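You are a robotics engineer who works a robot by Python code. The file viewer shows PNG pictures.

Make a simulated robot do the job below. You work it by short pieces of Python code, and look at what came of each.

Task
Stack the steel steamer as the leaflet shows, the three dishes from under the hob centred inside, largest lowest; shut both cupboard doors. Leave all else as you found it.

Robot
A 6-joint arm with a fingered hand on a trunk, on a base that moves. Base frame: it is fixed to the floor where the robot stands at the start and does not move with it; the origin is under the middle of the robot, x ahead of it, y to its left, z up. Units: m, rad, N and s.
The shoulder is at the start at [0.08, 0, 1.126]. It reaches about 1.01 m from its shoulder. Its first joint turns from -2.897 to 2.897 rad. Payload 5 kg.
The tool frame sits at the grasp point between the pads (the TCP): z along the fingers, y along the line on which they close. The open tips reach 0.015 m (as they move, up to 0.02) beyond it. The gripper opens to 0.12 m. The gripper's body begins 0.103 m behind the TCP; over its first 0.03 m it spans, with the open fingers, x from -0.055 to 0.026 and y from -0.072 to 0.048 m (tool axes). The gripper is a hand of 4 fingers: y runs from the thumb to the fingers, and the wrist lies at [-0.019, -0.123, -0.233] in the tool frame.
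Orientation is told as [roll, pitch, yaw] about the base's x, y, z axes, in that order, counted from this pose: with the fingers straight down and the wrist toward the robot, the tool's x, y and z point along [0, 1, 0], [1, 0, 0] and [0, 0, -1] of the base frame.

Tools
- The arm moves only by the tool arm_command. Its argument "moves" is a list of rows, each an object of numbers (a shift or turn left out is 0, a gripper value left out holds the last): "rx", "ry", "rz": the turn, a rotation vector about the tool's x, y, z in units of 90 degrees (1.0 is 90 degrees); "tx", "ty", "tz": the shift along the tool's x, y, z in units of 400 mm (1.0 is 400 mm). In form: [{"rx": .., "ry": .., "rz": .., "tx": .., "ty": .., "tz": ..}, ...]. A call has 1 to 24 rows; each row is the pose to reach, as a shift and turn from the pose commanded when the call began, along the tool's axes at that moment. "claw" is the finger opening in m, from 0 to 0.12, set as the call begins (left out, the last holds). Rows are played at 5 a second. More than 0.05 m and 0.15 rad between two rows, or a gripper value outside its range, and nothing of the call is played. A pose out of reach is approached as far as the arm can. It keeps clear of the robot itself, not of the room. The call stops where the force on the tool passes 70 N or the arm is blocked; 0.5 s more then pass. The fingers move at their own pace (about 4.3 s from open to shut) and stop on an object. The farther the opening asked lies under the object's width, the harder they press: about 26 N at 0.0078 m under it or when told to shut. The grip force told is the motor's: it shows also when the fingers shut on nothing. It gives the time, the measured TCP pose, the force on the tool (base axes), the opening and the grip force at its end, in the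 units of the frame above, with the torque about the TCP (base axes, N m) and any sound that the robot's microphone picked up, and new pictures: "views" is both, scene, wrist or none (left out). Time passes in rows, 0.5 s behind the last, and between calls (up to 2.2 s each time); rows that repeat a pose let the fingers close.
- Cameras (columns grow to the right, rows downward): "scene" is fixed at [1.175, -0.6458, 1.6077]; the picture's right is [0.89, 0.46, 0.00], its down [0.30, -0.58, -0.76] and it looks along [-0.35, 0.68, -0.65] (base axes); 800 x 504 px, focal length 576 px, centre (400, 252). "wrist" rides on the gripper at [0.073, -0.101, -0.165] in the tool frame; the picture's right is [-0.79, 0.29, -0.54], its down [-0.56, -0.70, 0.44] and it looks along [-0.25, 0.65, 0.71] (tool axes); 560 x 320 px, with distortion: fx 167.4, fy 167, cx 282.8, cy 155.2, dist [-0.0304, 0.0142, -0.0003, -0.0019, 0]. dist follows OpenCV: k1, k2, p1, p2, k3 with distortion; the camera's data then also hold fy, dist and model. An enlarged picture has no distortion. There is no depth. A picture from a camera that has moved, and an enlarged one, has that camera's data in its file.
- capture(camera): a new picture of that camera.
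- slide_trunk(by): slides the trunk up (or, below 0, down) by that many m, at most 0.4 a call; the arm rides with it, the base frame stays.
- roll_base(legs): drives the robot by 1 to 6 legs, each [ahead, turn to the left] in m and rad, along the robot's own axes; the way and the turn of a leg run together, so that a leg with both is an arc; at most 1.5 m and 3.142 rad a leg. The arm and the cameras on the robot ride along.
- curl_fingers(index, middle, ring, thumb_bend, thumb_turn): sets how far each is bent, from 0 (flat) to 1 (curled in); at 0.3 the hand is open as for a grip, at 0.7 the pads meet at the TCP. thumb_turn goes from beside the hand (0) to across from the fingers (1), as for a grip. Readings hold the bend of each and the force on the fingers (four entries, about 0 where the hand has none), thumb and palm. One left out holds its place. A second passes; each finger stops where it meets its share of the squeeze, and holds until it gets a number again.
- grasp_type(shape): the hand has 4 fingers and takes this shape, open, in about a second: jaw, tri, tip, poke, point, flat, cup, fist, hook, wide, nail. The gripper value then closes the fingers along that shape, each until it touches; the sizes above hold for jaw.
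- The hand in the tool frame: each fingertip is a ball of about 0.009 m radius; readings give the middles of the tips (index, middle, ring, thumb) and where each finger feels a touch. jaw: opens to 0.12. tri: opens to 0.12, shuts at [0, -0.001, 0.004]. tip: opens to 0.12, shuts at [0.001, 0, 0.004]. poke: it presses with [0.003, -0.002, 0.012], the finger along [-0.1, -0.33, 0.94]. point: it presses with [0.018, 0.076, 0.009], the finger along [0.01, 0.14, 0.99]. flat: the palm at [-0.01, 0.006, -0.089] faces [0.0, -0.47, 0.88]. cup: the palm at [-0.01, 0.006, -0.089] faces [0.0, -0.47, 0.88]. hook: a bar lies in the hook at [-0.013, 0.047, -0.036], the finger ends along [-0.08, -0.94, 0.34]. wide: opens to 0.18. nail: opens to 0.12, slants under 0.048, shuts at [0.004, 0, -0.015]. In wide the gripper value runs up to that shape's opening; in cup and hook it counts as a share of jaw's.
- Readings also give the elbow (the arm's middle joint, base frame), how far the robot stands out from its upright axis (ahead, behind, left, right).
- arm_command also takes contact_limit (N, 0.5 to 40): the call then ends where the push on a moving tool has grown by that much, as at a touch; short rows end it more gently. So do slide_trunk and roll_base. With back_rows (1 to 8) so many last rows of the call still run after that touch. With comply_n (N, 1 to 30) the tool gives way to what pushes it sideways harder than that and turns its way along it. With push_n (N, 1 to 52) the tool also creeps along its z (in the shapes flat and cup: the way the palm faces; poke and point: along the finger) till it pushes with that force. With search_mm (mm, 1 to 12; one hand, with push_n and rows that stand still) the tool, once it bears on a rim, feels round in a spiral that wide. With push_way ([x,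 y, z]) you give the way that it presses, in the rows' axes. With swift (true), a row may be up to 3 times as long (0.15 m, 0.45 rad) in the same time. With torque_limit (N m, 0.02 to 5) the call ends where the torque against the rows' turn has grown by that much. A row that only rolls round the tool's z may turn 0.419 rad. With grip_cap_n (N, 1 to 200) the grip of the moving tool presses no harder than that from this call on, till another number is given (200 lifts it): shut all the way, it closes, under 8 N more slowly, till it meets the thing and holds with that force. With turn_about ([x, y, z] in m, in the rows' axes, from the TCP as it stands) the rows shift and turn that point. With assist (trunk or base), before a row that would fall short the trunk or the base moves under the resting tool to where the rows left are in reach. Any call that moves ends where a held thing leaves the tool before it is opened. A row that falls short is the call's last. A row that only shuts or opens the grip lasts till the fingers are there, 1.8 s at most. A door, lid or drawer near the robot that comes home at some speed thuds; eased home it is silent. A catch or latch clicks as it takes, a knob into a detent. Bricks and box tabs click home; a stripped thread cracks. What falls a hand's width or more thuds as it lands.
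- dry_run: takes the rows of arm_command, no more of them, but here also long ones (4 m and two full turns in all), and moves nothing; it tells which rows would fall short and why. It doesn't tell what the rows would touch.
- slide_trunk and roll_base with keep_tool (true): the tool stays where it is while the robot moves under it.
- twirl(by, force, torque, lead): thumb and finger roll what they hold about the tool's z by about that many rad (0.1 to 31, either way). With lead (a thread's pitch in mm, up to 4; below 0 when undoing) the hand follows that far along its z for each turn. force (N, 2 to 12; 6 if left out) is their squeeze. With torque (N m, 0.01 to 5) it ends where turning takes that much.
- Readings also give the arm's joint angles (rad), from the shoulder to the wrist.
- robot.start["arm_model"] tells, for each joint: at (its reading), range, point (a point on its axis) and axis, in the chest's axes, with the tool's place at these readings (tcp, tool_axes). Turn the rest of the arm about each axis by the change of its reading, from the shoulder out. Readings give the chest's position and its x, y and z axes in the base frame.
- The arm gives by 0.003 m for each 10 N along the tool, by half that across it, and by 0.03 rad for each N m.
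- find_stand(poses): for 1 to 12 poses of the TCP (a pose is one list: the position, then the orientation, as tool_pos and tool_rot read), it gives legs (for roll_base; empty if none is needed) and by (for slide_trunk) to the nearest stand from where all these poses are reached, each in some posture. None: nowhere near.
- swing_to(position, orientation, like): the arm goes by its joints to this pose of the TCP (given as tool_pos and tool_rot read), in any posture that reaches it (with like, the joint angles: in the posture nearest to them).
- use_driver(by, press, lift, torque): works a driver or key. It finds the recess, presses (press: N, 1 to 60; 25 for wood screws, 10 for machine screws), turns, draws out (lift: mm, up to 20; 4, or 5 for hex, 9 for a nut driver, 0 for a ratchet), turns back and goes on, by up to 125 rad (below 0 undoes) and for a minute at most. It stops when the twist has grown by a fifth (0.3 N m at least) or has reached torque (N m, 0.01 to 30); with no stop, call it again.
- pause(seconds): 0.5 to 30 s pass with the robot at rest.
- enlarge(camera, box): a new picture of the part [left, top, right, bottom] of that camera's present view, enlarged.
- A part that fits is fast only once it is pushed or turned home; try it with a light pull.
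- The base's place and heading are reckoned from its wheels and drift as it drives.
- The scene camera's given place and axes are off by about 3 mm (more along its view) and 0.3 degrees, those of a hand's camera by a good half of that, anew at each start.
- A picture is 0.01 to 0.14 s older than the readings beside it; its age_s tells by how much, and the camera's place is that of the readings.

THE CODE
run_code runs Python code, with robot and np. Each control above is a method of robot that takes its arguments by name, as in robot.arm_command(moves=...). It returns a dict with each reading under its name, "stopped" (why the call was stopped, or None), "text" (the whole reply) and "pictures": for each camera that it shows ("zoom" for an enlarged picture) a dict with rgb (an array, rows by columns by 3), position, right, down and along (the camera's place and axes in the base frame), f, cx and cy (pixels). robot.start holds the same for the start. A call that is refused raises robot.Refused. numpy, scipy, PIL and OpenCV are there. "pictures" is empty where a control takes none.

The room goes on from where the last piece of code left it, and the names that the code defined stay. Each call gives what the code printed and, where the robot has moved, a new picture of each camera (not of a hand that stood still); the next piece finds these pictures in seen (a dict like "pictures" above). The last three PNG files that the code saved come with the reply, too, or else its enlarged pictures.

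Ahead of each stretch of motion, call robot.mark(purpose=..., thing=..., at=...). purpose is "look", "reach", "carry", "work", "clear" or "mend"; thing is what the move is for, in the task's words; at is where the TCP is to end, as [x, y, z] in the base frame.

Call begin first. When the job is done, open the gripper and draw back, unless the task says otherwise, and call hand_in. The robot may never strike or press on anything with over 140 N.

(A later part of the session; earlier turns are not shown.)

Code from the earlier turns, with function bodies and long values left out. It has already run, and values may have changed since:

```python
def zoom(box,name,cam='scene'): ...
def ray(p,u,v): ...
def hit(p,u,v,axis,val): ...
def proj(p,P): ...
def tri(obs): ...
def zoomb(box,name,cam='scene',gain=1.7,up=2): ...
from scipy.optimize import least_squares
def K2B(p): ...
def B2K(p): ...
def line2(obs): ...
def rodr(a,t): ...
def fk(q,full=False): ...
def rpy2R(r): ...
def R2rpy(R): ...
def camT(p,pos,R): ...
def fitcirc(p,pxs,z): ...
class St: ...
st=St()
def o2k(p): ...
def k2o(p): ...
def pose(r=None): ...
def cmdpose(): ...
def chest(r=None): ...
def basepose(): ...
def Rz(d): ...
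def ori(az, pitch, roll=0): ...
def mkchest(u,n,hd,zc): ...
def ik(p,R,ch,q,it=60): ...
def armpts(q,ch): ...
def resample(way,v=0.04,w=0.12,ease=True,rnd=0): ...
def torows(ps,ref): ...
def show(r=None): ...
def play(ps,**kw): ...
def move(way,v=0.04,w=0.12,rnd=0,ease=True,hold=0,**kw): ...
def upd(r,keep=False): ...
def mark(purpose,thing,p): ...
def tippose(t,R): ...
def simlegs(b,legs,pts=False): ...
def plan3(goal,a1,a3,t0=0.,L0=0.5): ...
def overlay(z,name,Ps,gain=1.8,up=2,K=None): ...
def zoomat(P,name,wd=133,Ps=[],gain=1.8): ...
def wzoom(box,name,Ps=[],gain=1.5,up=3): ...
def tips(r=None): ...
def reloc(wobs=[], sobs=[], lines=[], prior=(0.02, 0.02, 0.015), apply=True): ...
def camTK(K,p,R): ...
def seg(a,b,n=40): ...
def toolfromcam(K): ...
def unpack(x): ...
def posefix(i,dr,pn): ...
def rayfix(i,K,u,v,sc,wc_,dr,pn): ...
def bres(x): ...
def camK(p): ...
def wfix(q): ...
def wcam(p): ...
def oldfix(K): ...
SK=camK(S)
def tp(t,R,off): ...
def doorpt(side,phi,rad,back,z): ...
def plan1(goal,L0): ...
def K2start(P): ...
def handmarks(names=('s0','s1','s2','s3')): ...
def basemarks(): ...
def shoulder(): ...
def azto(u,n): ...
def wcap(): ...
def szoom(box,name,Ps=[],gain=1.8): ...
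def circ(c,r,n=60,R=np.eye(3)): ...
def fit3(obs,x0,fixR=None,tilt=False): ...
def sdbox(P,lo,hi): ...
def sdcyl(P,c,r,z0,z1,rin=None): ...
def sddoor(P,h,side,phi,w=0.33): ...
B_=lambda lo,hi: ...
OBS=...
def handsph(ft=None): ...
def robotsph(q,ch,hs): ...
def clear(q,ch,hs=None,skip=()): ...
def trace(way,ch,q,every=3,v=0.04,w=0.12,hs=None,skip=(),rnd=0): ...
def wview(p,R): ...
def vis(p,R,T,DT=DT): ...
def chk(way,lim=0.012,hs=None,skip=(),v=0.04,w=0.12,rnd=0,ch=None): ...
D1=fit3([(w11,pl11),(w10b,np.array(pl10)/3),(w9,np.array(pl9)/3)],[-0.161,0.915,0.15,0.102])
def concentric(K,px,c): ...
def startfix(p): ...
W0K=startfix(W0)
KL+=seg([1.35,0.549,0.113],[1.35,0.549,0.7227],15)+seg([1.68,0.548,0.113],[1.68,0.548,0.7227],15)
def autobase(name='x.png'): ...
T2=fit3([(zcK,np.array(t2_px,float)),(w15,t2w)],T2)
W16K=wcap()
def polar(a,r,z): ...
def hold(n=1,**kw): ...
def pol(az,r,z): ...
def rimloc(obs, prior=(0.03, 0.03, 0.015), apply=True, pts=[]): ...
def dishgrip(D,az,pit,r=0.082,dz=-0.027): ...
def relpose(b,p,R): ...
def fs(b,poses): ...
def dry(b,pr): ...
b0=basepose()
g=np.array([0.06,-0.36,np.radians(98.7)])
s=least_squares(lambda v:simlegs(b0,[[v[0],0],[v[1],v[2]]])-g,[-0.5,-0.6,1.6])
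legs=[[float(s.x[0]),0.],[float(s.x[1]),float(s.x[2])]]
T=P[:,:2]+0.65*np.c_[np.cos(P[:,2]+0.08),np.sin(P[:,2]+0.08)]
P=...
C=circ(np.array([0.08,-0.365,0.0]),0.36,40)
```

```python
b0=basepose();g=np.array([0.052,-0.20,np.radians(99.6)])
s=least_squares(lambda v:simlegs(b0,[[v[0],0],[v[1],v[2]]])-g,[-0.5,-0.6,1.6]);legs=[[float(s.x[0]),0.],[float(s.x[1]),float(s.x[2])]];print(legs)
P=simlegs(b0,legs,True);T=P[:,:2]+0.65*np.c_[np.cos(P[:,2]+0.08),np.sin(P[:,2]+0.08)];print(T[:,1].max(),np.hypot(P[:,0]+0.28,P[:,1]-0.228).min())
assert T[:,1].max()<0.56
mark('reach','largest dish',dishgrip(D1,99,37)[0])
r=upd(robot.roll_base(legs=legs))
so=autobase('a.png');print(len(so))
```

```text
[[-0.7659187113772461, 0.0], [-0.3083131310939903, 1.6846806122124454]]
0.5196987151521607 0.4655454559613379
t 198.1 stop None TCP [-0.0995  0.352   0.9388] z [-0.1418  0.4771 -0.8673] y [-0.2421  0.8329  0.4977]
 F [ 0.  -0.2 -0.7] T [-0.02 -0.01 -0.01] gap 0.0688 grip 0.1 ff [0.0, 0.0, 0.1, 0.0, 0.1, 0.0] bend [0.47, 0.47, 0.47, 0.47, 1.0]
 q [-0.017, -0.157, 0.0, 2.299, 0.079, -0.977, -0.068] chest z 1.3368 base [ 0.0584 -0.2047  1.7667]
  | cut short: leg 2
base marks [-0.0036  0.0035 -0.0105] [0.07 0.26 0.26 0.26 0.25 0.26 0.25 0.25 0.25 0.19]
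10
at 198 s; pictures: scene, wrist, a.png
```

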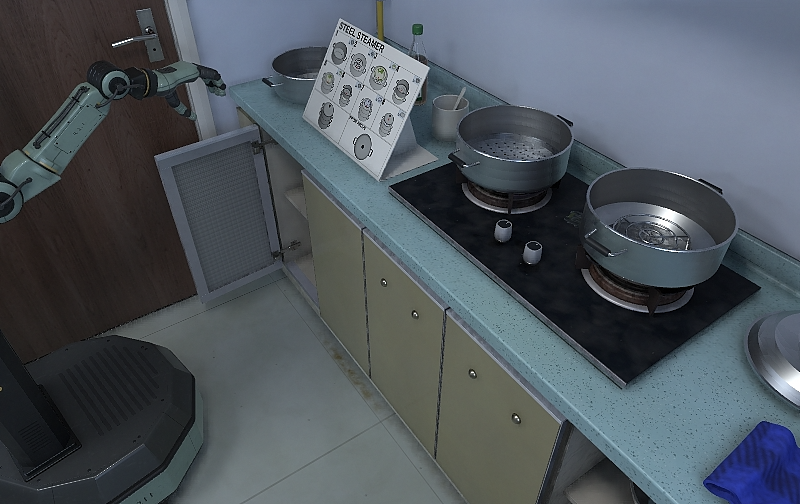

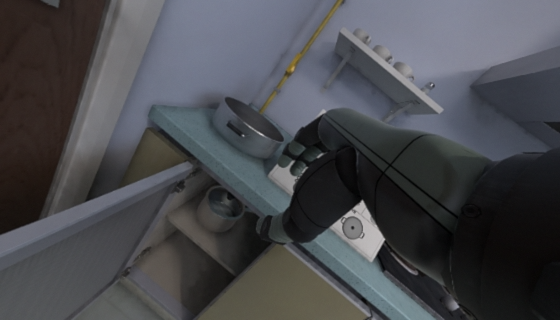

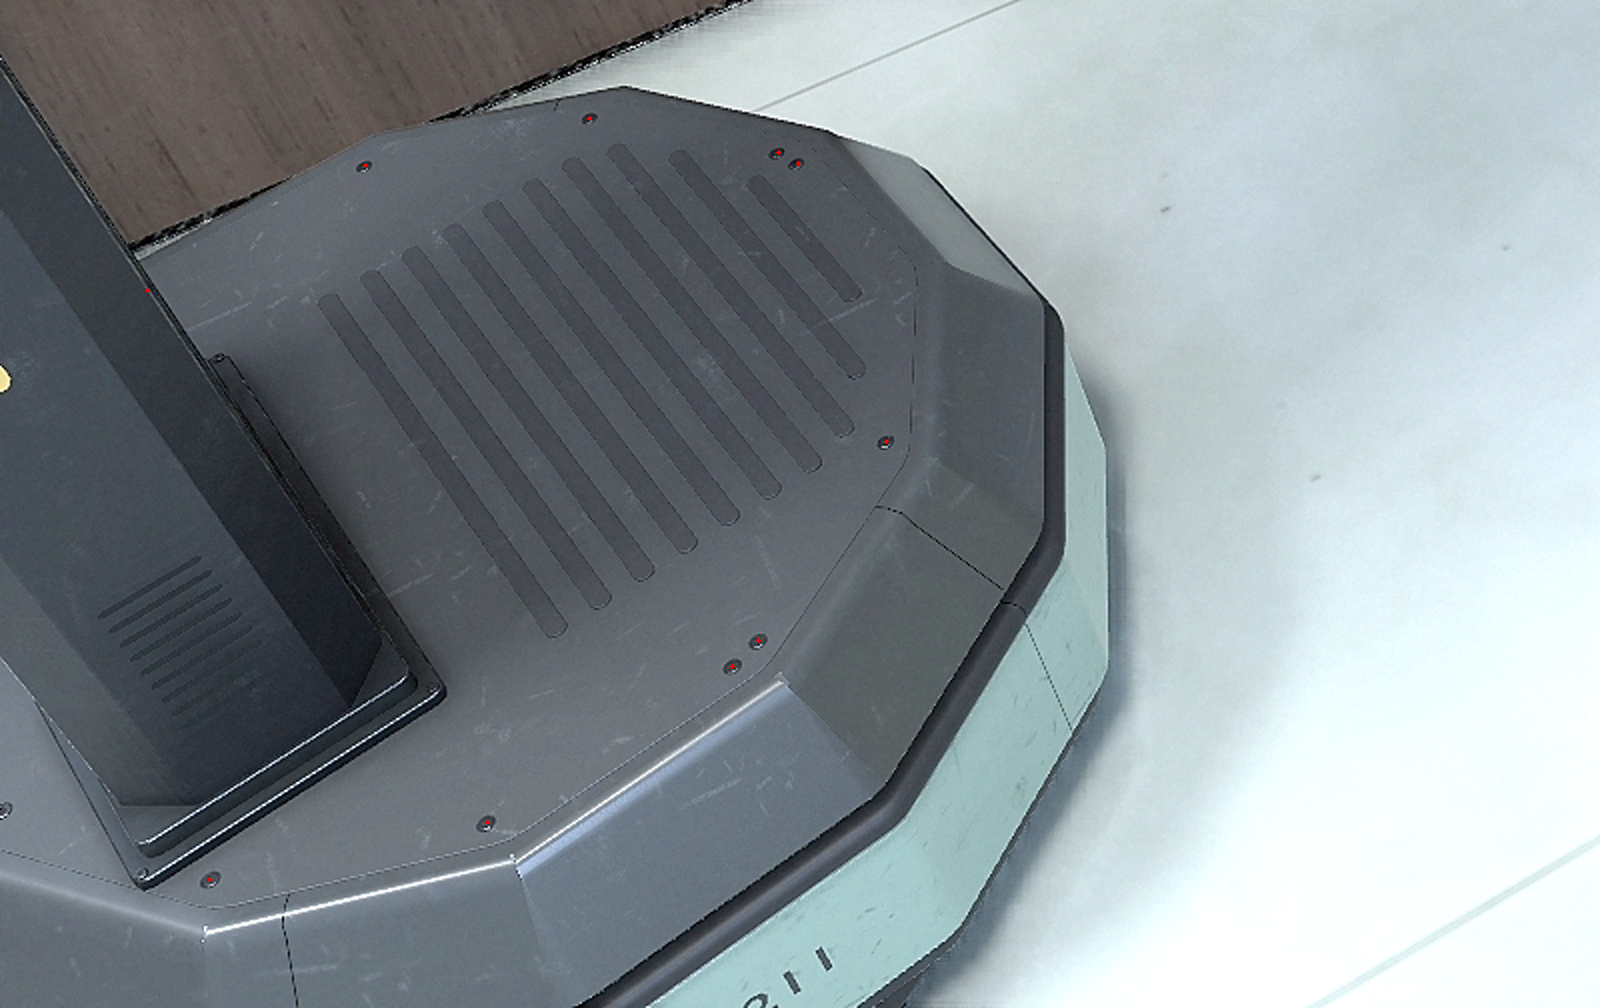

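```python
print(st.r['text'][-600:])
fx=reloc([],so[1:],prior=(0.05,0.05,0.08));show()
Wc=wcap()
w23=wzoom([0,60,400,320],'a.png',np.r_[KL,circ(T2[:3],0.131)],gain=2)
b=basepose();print(np.degrees(b[2]),azto(*D1[:2]))
```

```text
688
gripper_force: 0.1
shape: wide
bend: [0.47, 0.47, 0.47, 0.47, 1.0]
finger forces: [0.0, 0.0, 0.1, 0.0, 0.1, 0.0]
fingertips: [[0.0083, 0.0447, 0.0053], [-0.0143, 0.0444, 0.0056], [-0.0343, 0.045, 0.0], [-0.0001, -0.0449, 0.003]]
joint angles: [-0.017, -0.157, 0.0, 2.299, 0.079, -0.977, -0.068]
elbow: [-0.0083, -0.1536, 0.928]
trunk travel left (down, up): [-0.616, 0.224]
robot x, y, heading: [-0.0254, -0.2026, 1.23]
stands out: [0.642, 0.296, 0.338, 0.338]
chest position: [-0.0275, -0.206, 1.3368]
chest axes: [[0.3331, 0.9429, 0.0], [-0.9429, 0.3331, 0.0], [0.0, 0.0, 1.0]]
cut short: leg 2
reloc [ 0.0022  0.005  -0.0105] sd [0.0014 0.0007 0.0026] res [ 0.   0.  -0.   0.   0.  -0.  -0.   0.   0.  -0.   0.   0.  -0.   0.
  0.  -0.  -0.   0.  -0.  -0.   0.   0.  -0.  -0.   0.  -0.  -0.   0.
  0.1 -0.1]
t 198.1 stop None TCP [-0.0973  0.357   0.9388] z [-0.1368  0.4786 -0.8673] y [-0.2333  0.8354  0.4977]
 F [ 0.  -0.2 -0.7] T [-0.02 -0.01 -0.01] gap 0.0688 grip 0.1 ff [0.0, 0.0, 0.1, 0.0, 0.1, 0.0] bend [0.47, 0.47, 0.47, 0.47, 1.0]
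 q [-0.017, -0.157, 0.0, 2.299, 0.079, -0.977, -0.068] chest z 1.3368 base [ 0.0548 -0.2013  1.7562]
  | cut short: leg 2
100.62064009693455 100.95064513828945
at 198 s; pictures: a.png
```

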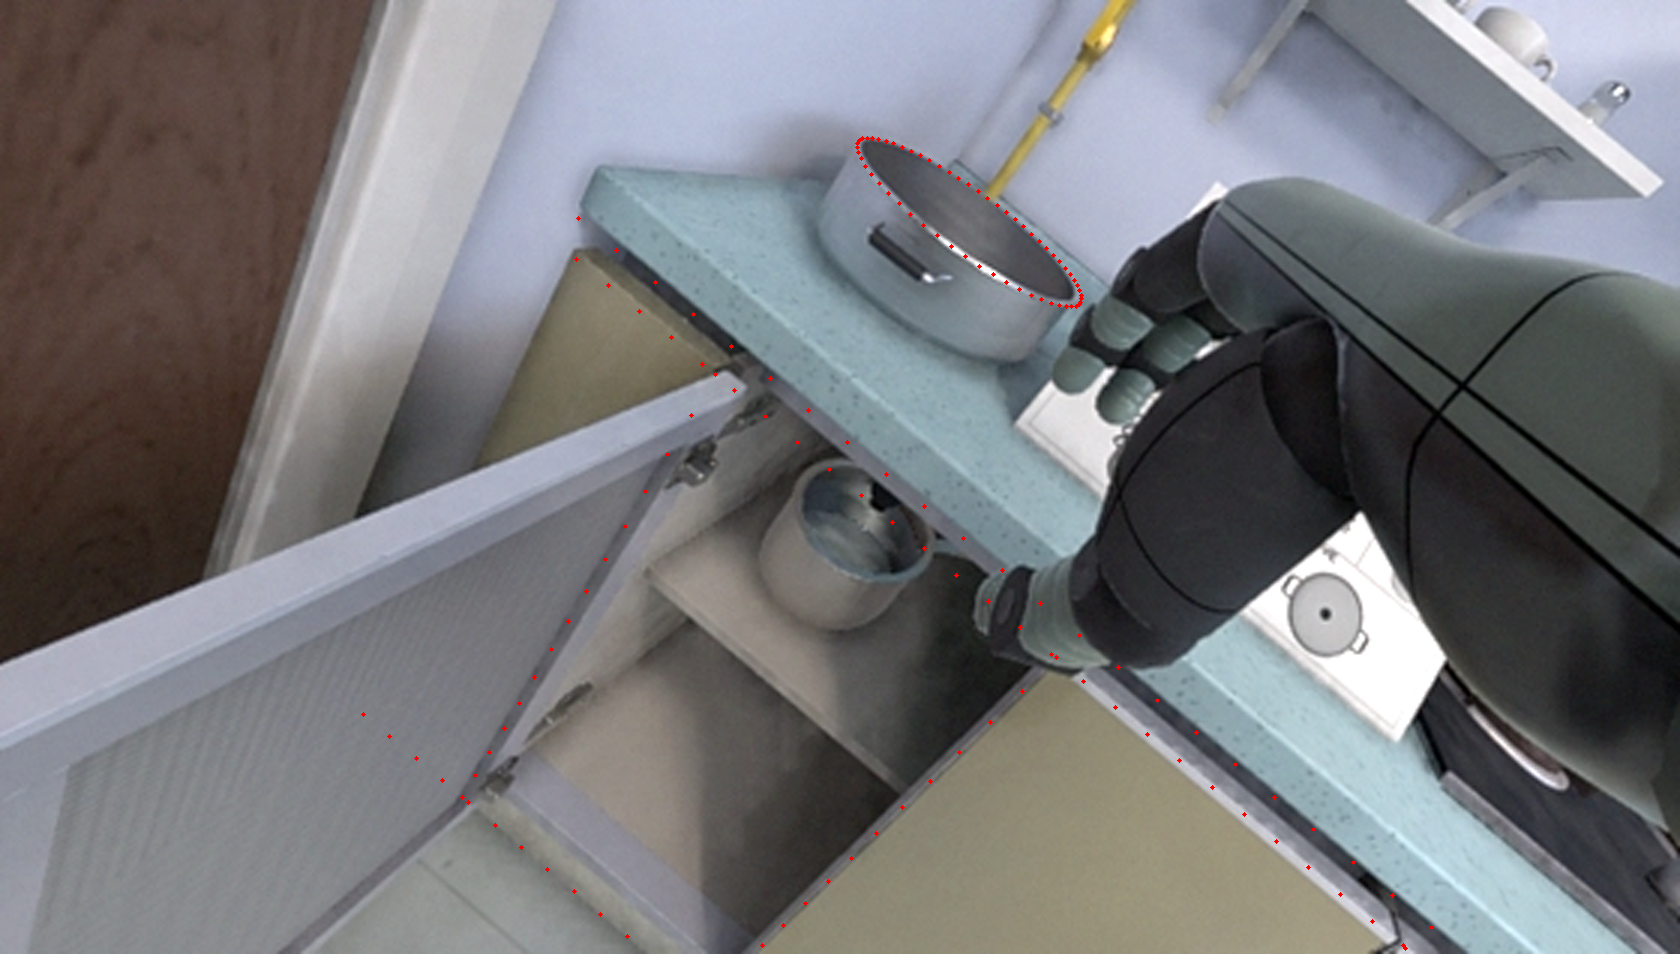

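```python
def fkK(q,ch=None):
    ch=ch or chest();t,Rt,P,A=fk(np.array(q,float),True);return ch[1]@t+ch[0],ch[1]@Rt
def jway(q0,q1,n=12,ch=None):
    return [fkK(np.array(q0)*(1-f)+np.array(q1)*f,ch) for f in np.linspace(0,1,n+1)[1:]]
b=basepose();hd=np.degrees(b[2]);q0=np.array(st.r['joint angles'])
for dz in (0,0.1,0.2,0.3,0.4): print(clear(q0,(chest()[0]-[0,0,dz],chest()[1])))
ch=(chest()[0]-[0,0,0.4],chest()[1]);sh=shoulder()
AZ1=99.8;e=np.array([np.cos(np.radians(AZ1)),np.sin(np.radians(AZ1)),0]);l=np.array([-e[1],e[0],0])
pI=np.r_[sh[:2],0.365]+0.665*e+0.019*l
q1,er=ik(pI,ori(AZ1,39),ch,[0,0.1,0,1.0,0,0.3,0]);print(pI,q1,er)
q=trace([fkK(q0,ch)]+jway(q0,q1,8,ch),ch,q0,1)
print(clear(q1,(ch[0]-[0,0,0.13],ch[1])),armpts(q1,(ch[0]-[0,0,0.13],ch[1])))
```

```text
(0.199, 'top', 15)
(0.138, 'top', 20)
(0.122, 'top', 19)
(0.139, 'doorE', 4)
(0.139, 'doorE', 4)
[-0.0921  0.5253  0.365 ] [ 0.0165  0.1188  0.      1.2033 -0.0046  0.2139  0.0044] 2.844028111305646e-06
0 [-0.096  0.358  0.539] q [-0.02 -0.16  2.3   0.08 -0.98 -0.07] e 0.0 wr [-0.02  0.15  0.68] (0.139, 'doorE', 4)
1 [-0.097  0.377  0.527] q [-0.01 -0.14  2.23  0.07 -0.9  -0.06] e 0.0 wr [-0.02  0.16  0.66] (0.131, 'doorE', 4)
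2 [-0.098  0.407  0.507] q [-0.01 -0.11  2.1   0.06 -0.76 -0.06] e 0.0 wr [-0.02  0.19  0.63] (0.121, 'doorE', 4)
3 [-0.098  0.436  0.484] q [-0.01 -0.07  1.97  0.05 -0.62 -0.05] e 0.0 wr [-0.03  0.21  0.6 ] (0.108, 'doorD', 19)
4 [-0.098  0.464  0.459] q [-0.   -0.04  1.82  0.04 -0.46 -0.04] e 0.0 wr [-0.03  0.23  0.56] (0.093, 'doorD', 19)
5 [-0.097  0.488  0.432] q [ 0.    0.    1.66  0.03 -0.28 -0.03] e 0.0 wr [-0.03  0.25  0.52] (0.082, 'doorD', 19)
6 [-0.095  0.51   0.402] q [ 0.01  0.05  1.47  0.02 -0.07 -0.02] e 0.0 wr [-0.03  0.26  0.48] (0.063, 'shelf', 20)
7 [-0.093  0.521  0.377] q [ 0.01  0.09  1.3   0.    0.12 -0.  ] e 0.0 wr [-0.03  0.27  0.44] (0.054, 'shelf', 20)
8 [-0.092  0.525  0.365] q [ 0.02  0.12  1.2  -0.    0.21  0.  ] e 0.0 wr [-0.03  0.27  0.42] (0.053, 'shelf', 20)
  min clearance (0.053, 'shelf', 20, 8)
(0.019, 'base', 34) [[ 0.0398 -0.1267  0.9119]
 [ 0.0398 -0.1267  0.8069]
 [ 0.0251 -0.0414  0.4072]
 [ 0.0089  0.0532  0.3428]
 [-0.029   0.2739  0.286 ]
 [-0.0409  0.3429  0.2837]]
at 198 s; pictures: none, as the robot has not moved
```

```python
r=upd(robot.slide_trunk(by=-0.4))
way=jway(st.r['joint angles'],q1,8);chk(way)
r=move(way)
r=upd(robot.slide_trunk(by=-0.115))
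r=upd(robot.curl_fingers(index=0.48,middle=0.48,ring=0.48,thumb_bend=0.68,thumb_turn=1.0));print(r['fingertips'],r['shape'])
zs=zoomat(pose()[0]+[0,-0.12,0.03],'a.png',150,np.r_[tips(),handmarks()],2.2)
w24=wzoom([160,70,360,250],'b.png',np.r_[circ(D1[:3],D1[3]),tips()],gain=2.2)
```

```text
t 203.4 stop None TCP [-0.0962  0.3593  0.5388] z [-0.1387  0.478  -0.8673] y [-0.2333  0.8354  0.4977]
 F [ 0.6 -0.3 -0.4] T [0.   0.   0.02] gap 0.0688 grip 0.0 ff [0.0, 0.0, 0.0, 0.0, 0.0, 0.0] bend [0.47, 0.47, 0.47, 0.47, 1.0]
 q [-0.017, -0.155, 0.0, 2.3, 0.079, -0.981, -0.068] chest z 0.9363 base [ 0.0548 -0.2013  1.7562]
t 205.4 stop None TCP [-0.0924  0.5269  0.3635] z [-0.1307  0.7679 -0.6271] y [-0.1045  0.6183  0.779 ]
 F [ 0.2  0.1 -0.4] T [-0.01 -0.01 -0.01] gap 0.0688 grip 0.1 ff [0.1, 0.0, 0.0, 0.0, 0.1, 0.0] bend [0.47, 0.47, 0.47, 0.47, 1.0]
 q [0.014, 0.119, 0.0, 1.203, 0.026, 0.216, -0.026] chest z 0.9367 base [ 0.0548 -0.2013  1.7562]
  | joints allow a turn about the tool's z of: [0.0, 0.0]
t 207.4 stop None TCP [-0.0923  0.5248  0.2494] z [-0.1231  0.7666 -0.6302] y [-0.1031  0.6217  0.7764]
 F [ 0.1 -0.  -0.2] T [-0.02 -0.    0.03] gap 0.0688 grip 0.0 ff [0.0, 0.0, 0.1, 0.0, 0.0, 0.0] bend [0.47, 0.47, 0.47, 0.47, 1.0]
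 q [0.016, 0.117, 0.0, 1.204, 0.021, 0.211, -0.021] chest z 0.822 base [ 0.0548 -0.2013  1.7562]
t 208.3 stop None TCP [-0.0923  0.525   0.2493] z [-0.1246  0.7664 -0.6302] y [-0.1044  0.6215  0.7764]
 F [0.1 0.3 0.2] T [ 0.02 -0.01 -0.03] gap 0.0406 grip 0.1 ff [0.1, 0.0, 0.0, 0.0, 0.0, 0.1] bend [0.48, 0.48, 0.48, 0.68, 1.0]
 q [0.016, 0.119, 0.0, 1.203, 0.021, 0.213, -0.021] chest z 0.822 base [ 0.0548 -0.2013  1.7562]
  | mean force: [0.24, -0.22, 0.01]
[[0.0087, 0.0421, 0.0045], [-0.0141, 0.042, 0.0051], [-0.0349, 0.0432, 0.0002], [0.0004, -0.0125, 0.0027]] fingers
at 208 s; pictures: scene, wrist, a.png, b.png
```

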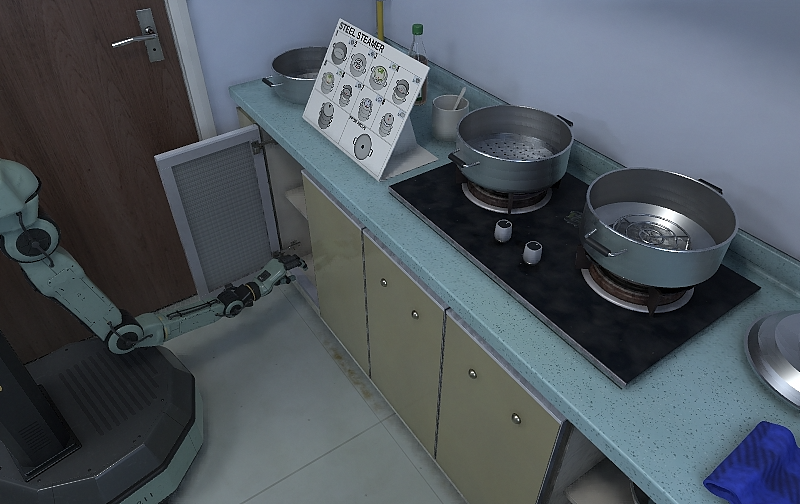

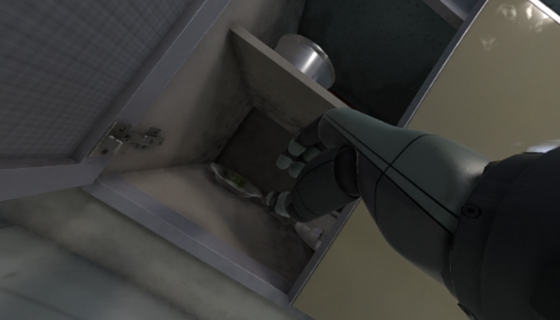

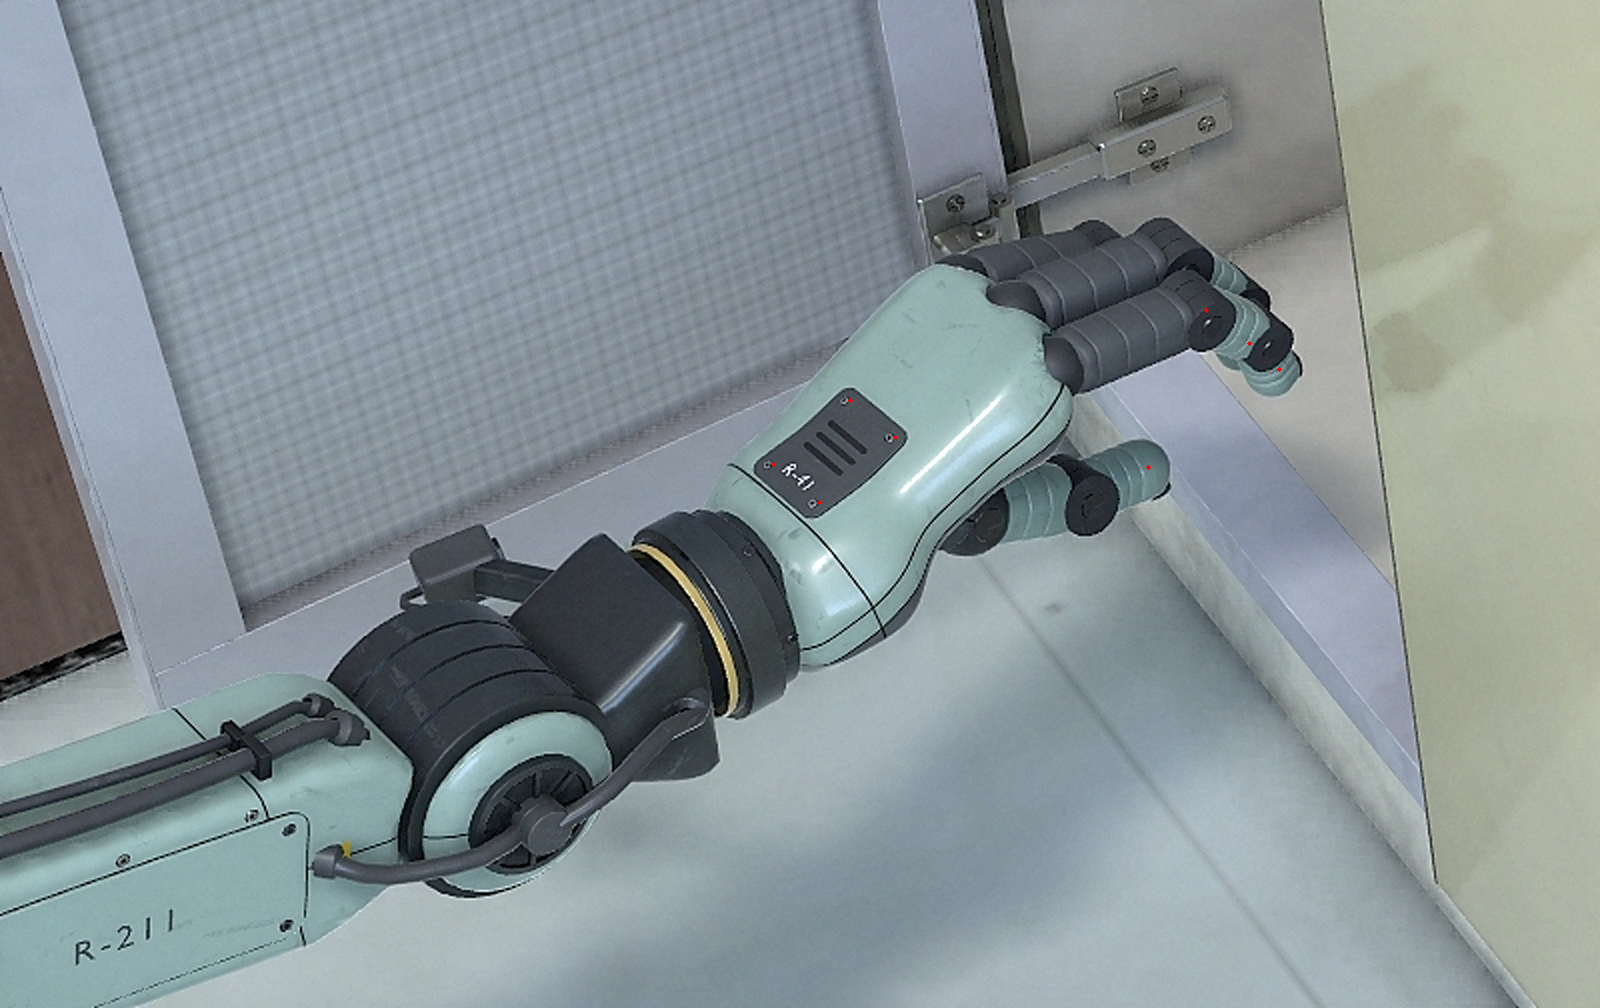

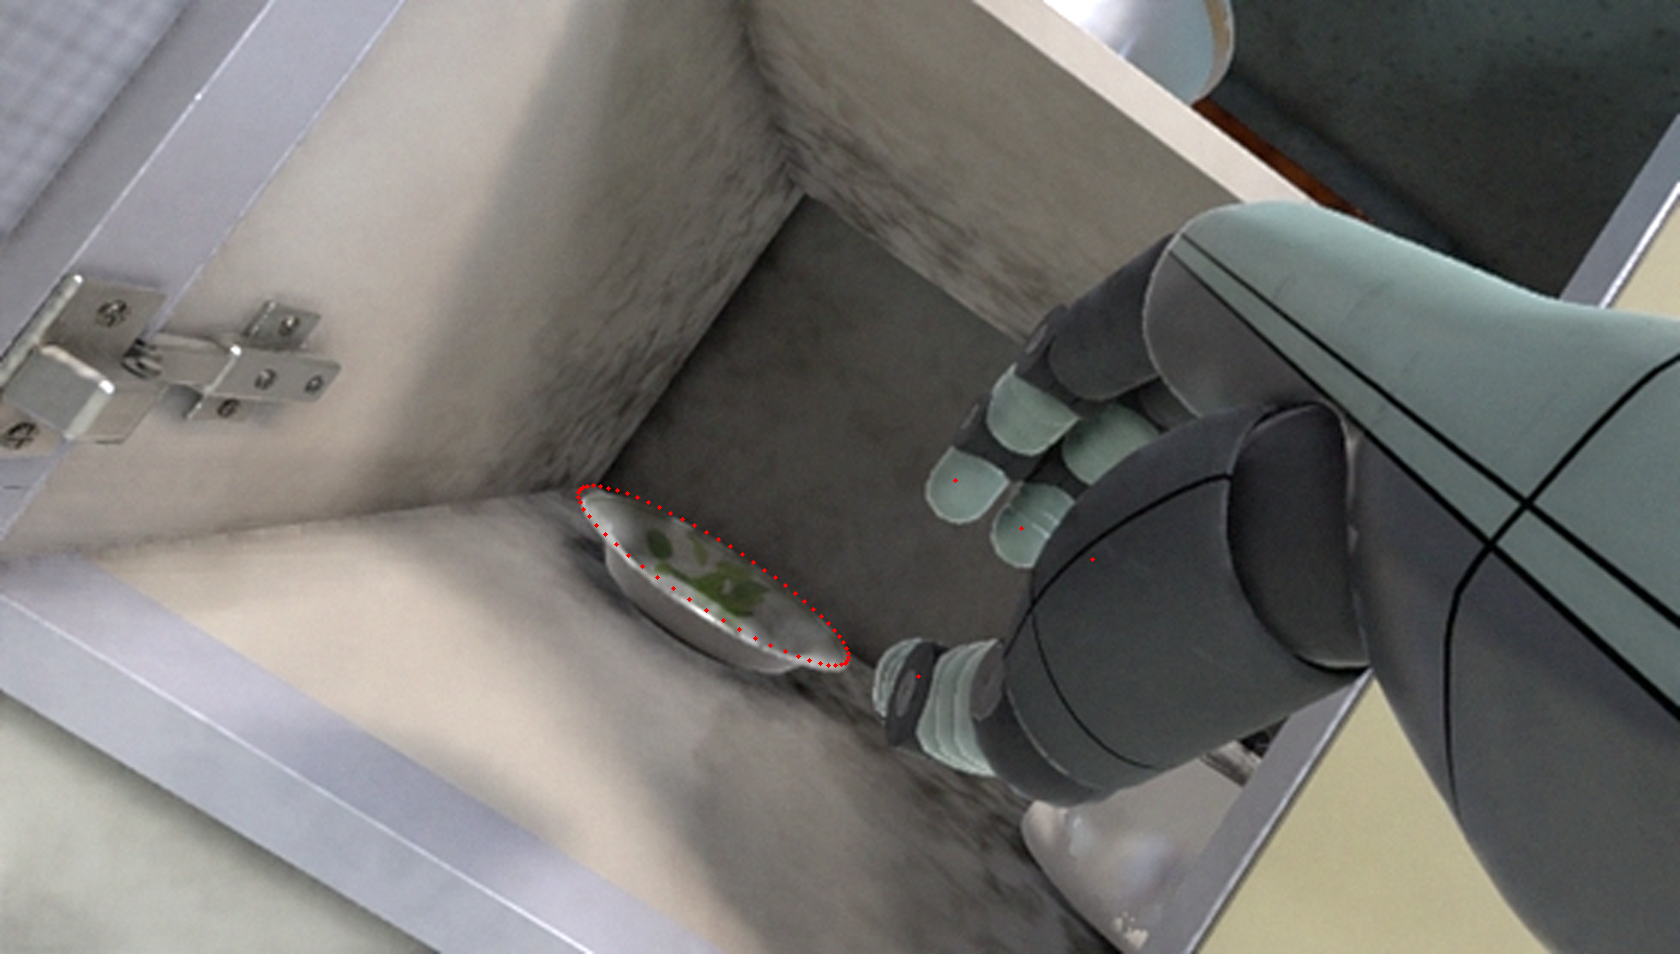

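```python
hm=handmarks();HMpx={}
U=proj(zs,np.array(hm))*2;print(U)
obs=[(767,465),(845,401),(890,438),(813,504)]
so=[(zs,*(np.array(min(obs,key=lambda o:np.linalg.norm(np.array(o)-u)))/2),P) for u,P in zip(U,hm)]
fx=reloc([],so,prior=(0.02,0.02,0.003));w24=fx(w24)
p,R=pose()
def toT(K):
    p,R=pose();q=dict(K);q['position']=R.T@(K['position']-p)
    for k in ('right','down','along'): q[k]=R.T@K[k]
    return q
KT=toT(zs)
for nm,u,v,x in [('tip',1143,467,0),('IP',1092,509,-0.011),('MP',975,535,-0.012),('rPIP',1213,331,-0.046),('rDIP',1270,349,-0.044),('rMCP',1065,360,-0.04),('hub',545,833,-0.085)]: print(nm,np.round(hit(KT,u/2,v/2,0,x),4))
def line_u(obs):
    A=[];B=[]
    for K,u,v in obs:
        o,d=ray(K,u,v);n=np.array([d[2],-d[1]]);n/=np.linalg.norm(n);A.append(n);B.append(n@o[1:])
    s=np.linalg.lstsq(np.array(A),np.array(B),rcond=None);return s[0],np.round(np.array(A)@s[0]-B,4)
print(line_u([(zs,1190/2,492/2),(zs,1418/2,765/2),(w24,0,595/3),(w24,590/3,952/3)]))
print(line_u([(zs,1205/2,358/2),(zs,1392/2,588/2),(w24,75/3,557/3),(w24,720/3,952/3)]))
u,v=proj(wcap(),D1[:3])[0];w25=wzoom([int(u-42),int(v-26),int(u+42),int(v+28)],'b.png',[],gain=3)
```

```text
[[773.0537 463.9196]
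 [850.4921 399.8667]
 [895.2513 436.8787]
 [818.6535 501.9815]]
reloc [-0.0005 -0.0017 -0.    ] sd [0.0012 0.0008 0.003 ] res [ 0.  -0.1 -0.1 -0.  -0.   0.  -0.1 -0.   0.1  0.1  0.1 -0.  -0.  -0.1
 -0. ]
tip [ 0.     -0.012   0.0024]
IP [-0.011  -0.0242 -0.0228]
MP [-0.012  -0.0378 -0.0674]
rPIP [-0.046   0.0578 -0.046 ]
rDIP [-0.044   0.054  -0.0161]
rMCP [-0.04    0.0379 -0.0942]
hub [-0.085 -0.114 -0.251]
(array([0.5736, 0.1168]), array([-0.0008,  0.0008,  0.0003, -0.0003]))
(array([0.6101, 0.1143]), array([ 0.0007, -0.0007,  0.0002, -0.0002]))
at 208 s; pictures: b.png
```

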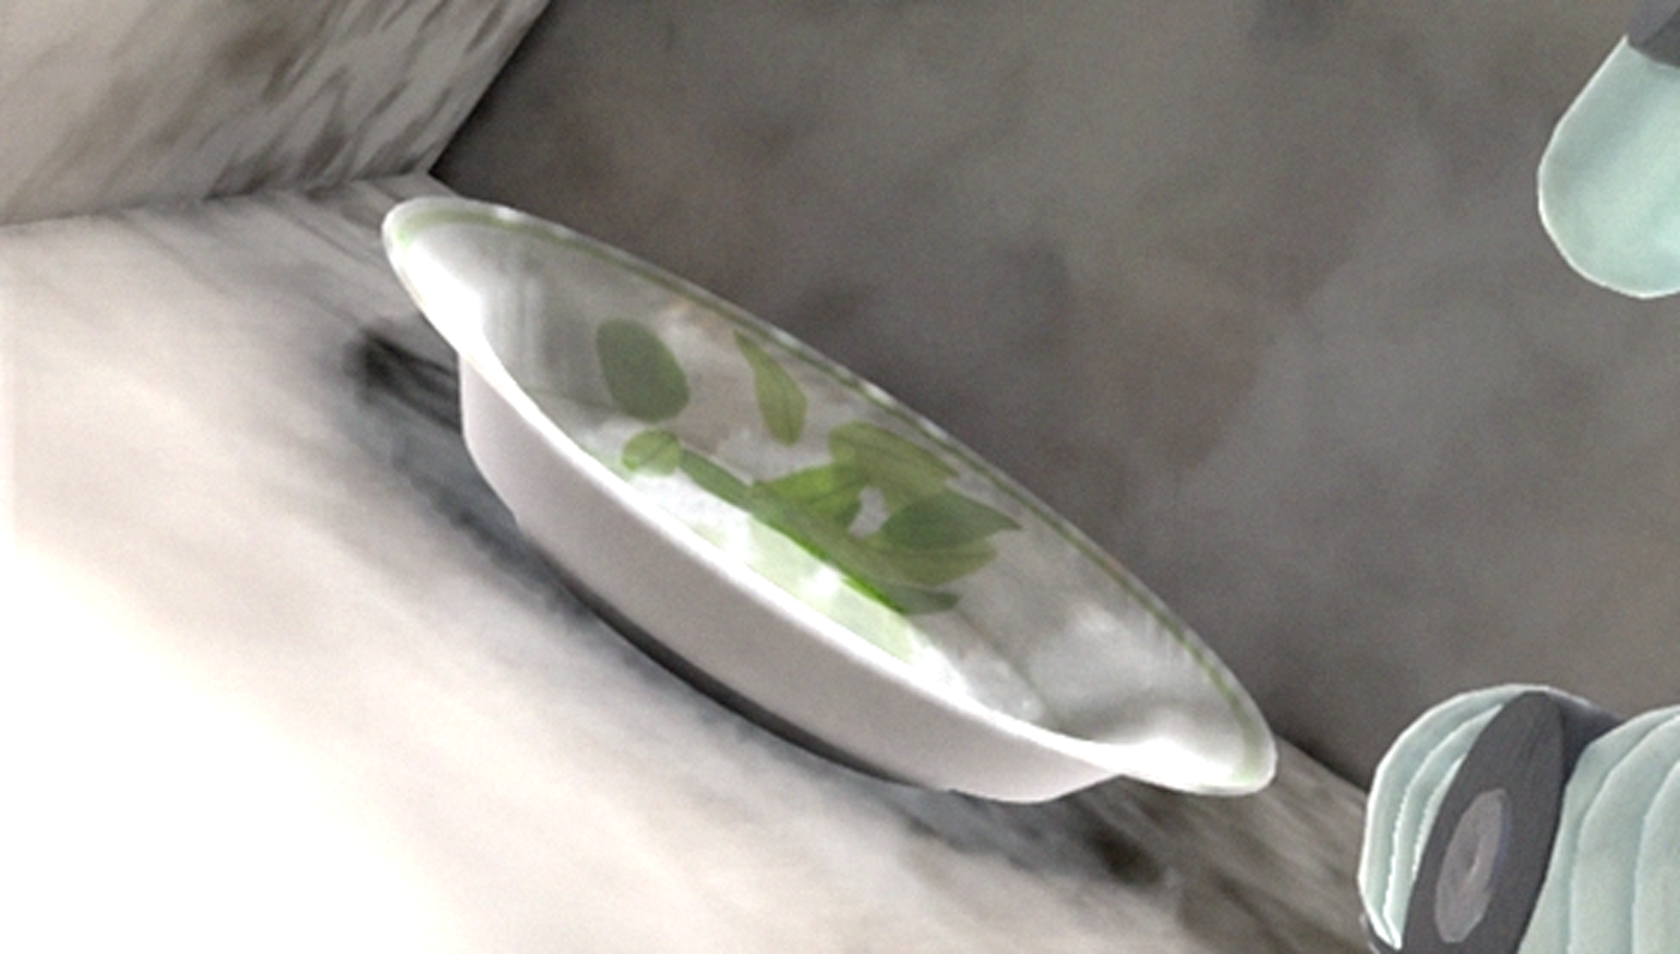

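```python
rim=np.array([(383,235),(400,202),(440,197),(520,213),(620,252),(760,320),(900,403),(1040,500),(1160,600),(1240,690),(1276,760),(1255,793),(1200,793),(1130,778),(1000,732),(860,660),(720,575),(590,480),(500,395),(420,305)])/3
x=fit3([(w25,rim)],D1[:4]);x2=fit3([(w25,rim)],D1[:4],fixR=0.1016)
def prof(K,px,c,zs_):
    for z_ in zs_:
        print(round(z_,3),[round(float(np.linalg.norm(hit(K,u,v,2,z_)[:2]-c[:2])),4) for u,v in px])
sil=np.array([(460,352),(463,420),(475,465),(510,510),(522,535),(600,620),(700,690),(800,750),(900,783),(950,790),(1020,801),(1060,797),(1120,776)])/3
prof(w25,sil,x2,np.arange(0.112,0.15,0.003))
```

```text
fit [-0.1303  0.3252  0.2728  0.    ] rms mm 0.0
fit [-0.1584  0.9145  0.1479  0.1016] rms mm 0.93
0.112 [0.1126, 0.0766, 0.0621, 0.0513, 0.049, 0.0451, 0.0424, 0.0455, 0.0465, 0.0501, 0.064, 0.0769, 0.1099]
0.115 [0.1037, 0.0719, 0.0612, 0.0534, 0.0534, 0.054, 0.0526, 0.0548, 0.0525, 0.0528, 0.0623, 0.0723, 0.1012]
0.118 [0.0956, 0.0689, 0.0623, 0.0576, 0.0593, 0.0633, 0.0628, 0.0644, 0.0597, 0.0574, 0.0626, 0.0693, 0.0934]
0.121 [0.0885, 0.0678, 0.0653, 0.0633, 0.0665, 0.0728, 0.073, 0.0742, 0.0678, 0.0636, 0.0649, 0.0682, 0.0867]
0.124 [0.0826, 0.0687, 0.07, 0.0703, 0.0745, 0.0826, 0.0833, 0.084, 0.0765, 0.0709, 0.0689, 0.0691, 0.0814]
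0.127 [0.0784, 0.0714, 0.076, 0.0782, 0.0831, 0.0924, 0.0935, 0.094, 0.0856, 0.079, 0.0745, 0.0718, 0.0776]
0.13 [0.076, 0.0759, 0.0831, 0.0867, 0.0922, 0.1024, 0.1037, 0.104, 0.095, 0.0877, 0.0812, 0.0763, 0.0758]
0.133 [0.0756, 0.0818, 0.091, 0.0957, 0.1015, 0.1124, 0.1139, 0.1141, 0.1047, 0.0968, 0.0889, 0.0821, 0.0759]
0.136 [0.0772, 0.0888, 0.0996, 0.1051, 0.1112, 0.1225, 0.1241, 0.1242, 0.1145, 0.1062, 0.0972, 0.0891, 0.0781]
0.139 [0.0807, 0.0967, 0.1086, 0.1147, 0.1209, 0.1326, 0.1344, 0.1343, 0.1244, 0.1159, 0.1061, 0.097, 0.0821]
0.142 [0.086, 0.1052, 0.118, 0.1246, 0.1309, 0.1427, 0.1446, 0.1444, 0.1344, 0.1258, 0.1154, 0.1055, 0.0877]
0.145 [0.0926, 0.1144, 0.1276, 0.1346, 0.1409, 0.1528, 0.1548, 0.1546, 0.1445, 0.1358, 0.125, 0.1146, 0.0946]
0.148 [0.1004, 0.1239, 0.1375, 0.1447, 0.151, 0.163, 0.165, 0.1647, 0.1547, 0.146, 0.1348, 0.1241, 0.1025]
at 208 s; pictures: none, as the robot has not moved
```

```python
b=basepose();q0=np.array(st.r['joint angles'])
for d in (0.08,0.16,0.24,0.27):
    g=simlegs(b,[[d,0]]);print(np.round(g,3),clear(q0,mkchest(g[0],g[1],np.degrees(g[2]),0.822),skip=()),[ (k,round(float((OBS[k](o[:,:3])-o[:,3]).min()),3)) for o in [robotsph(q0,mkchest(g[0],g[1],np.degrees(g[2]),0.822),handsph())] for k in ('doorD','sideL','shelf')])
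r=upd(robot.roll_base(legs=[[0.24,0.0]]))
so=autobase('a.png');fx=reloc([],so,prior=(0.05,0.05,0.08));show()
u,v=proj(wcap(),D1[:3])[0];w26=wzoom([int(u-70),int(v-50),int(u+70),int(min(v+50,320))],'b.png',np.r_[circ(x2[:3],x2[3]),tips()],gain=2.5)
```

```text
[ 0.04  -0.124  1.756] (0.035, 'base', 34) [('doorD', 0.058), ('sideL', 0.177), ('shelf', 0.082)]
[ 0.025 -0.046  1.756] (0.035, 'base', 34) [('doorD', 0.06), ('sideL', 0.14), ('shelf', 0.07)]
[0.01  0.033 1.756] (0.034, 'doorD', 'arm13') [('doorD', 0.034), ('sideL', 0.105), ('shelf', 0.07)]
[0.005 0.062 1.756] (0.029, 'doorD', 'arm13') [('doorD', 0.029), ('sideL', 0.1), ('shelf', 0.07)]
t 210.3 stop None TCP [-0.1334  0.7637  0.249 ] z [-0.1249  0.7651 -0.6317] y [-0.1034  0.6232  0.7752]
 F [0.2 0.2 0.2] T [-0.   -0.01 -0.01] gap 0.0408 grip 0.2 ff [0.0, 0.1, 0.0, 0.0, 0.0, 0.0] bend [0.48, 0.48, 0.48, 0.68, 1.0]
 q [0.016, 0.119, 0.0, 1.203, 0.021, 0.213, -0.021] chest z 0.8213 base [0.0087 0.0315 1.7562]
base marks [-0.0022  0.0025 -0.    ] [-0.13  0.21  0.23  0.2   0.22  0.24  0.22  0.23  0.27  0.17]
reloc [-0.0023  0.0025  0.    ] sd [0.0018 0.0007 0.0026] res [ 0.  0. -0.  0.  0. -0. -0.  0.  0. -0.  0.  0. -0.  0.  0. -0. -0.  0.
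 -0. -0.  0.  0. -0. -0.  0. -0. -0. -0.  0.  0.]
t 210.3 stop None TCP [-0.1356  0.7662  0.249 ] z [-0.1249  0.7651 -0.6317] y [-0.1034  0.6232  0.7752]
 F [0.2 0.2 0.2] T [-0.   -0.01 -0.01] gap 0.0408 grip 0.2 ff [0.0, 0.1, 0.0, 0.0, 0.0, 0.0] bend [0.48, 0.48, 0.48, 0.68, 1.0]
 q [0.016, 0.119, 0.0, 1.203, 0.021, 0.213, -0.021] chest z 0.8213 base [0.0064 0.034  1.7562]
at 210 s; pictures: scene, wrist, a.png, b.png
```

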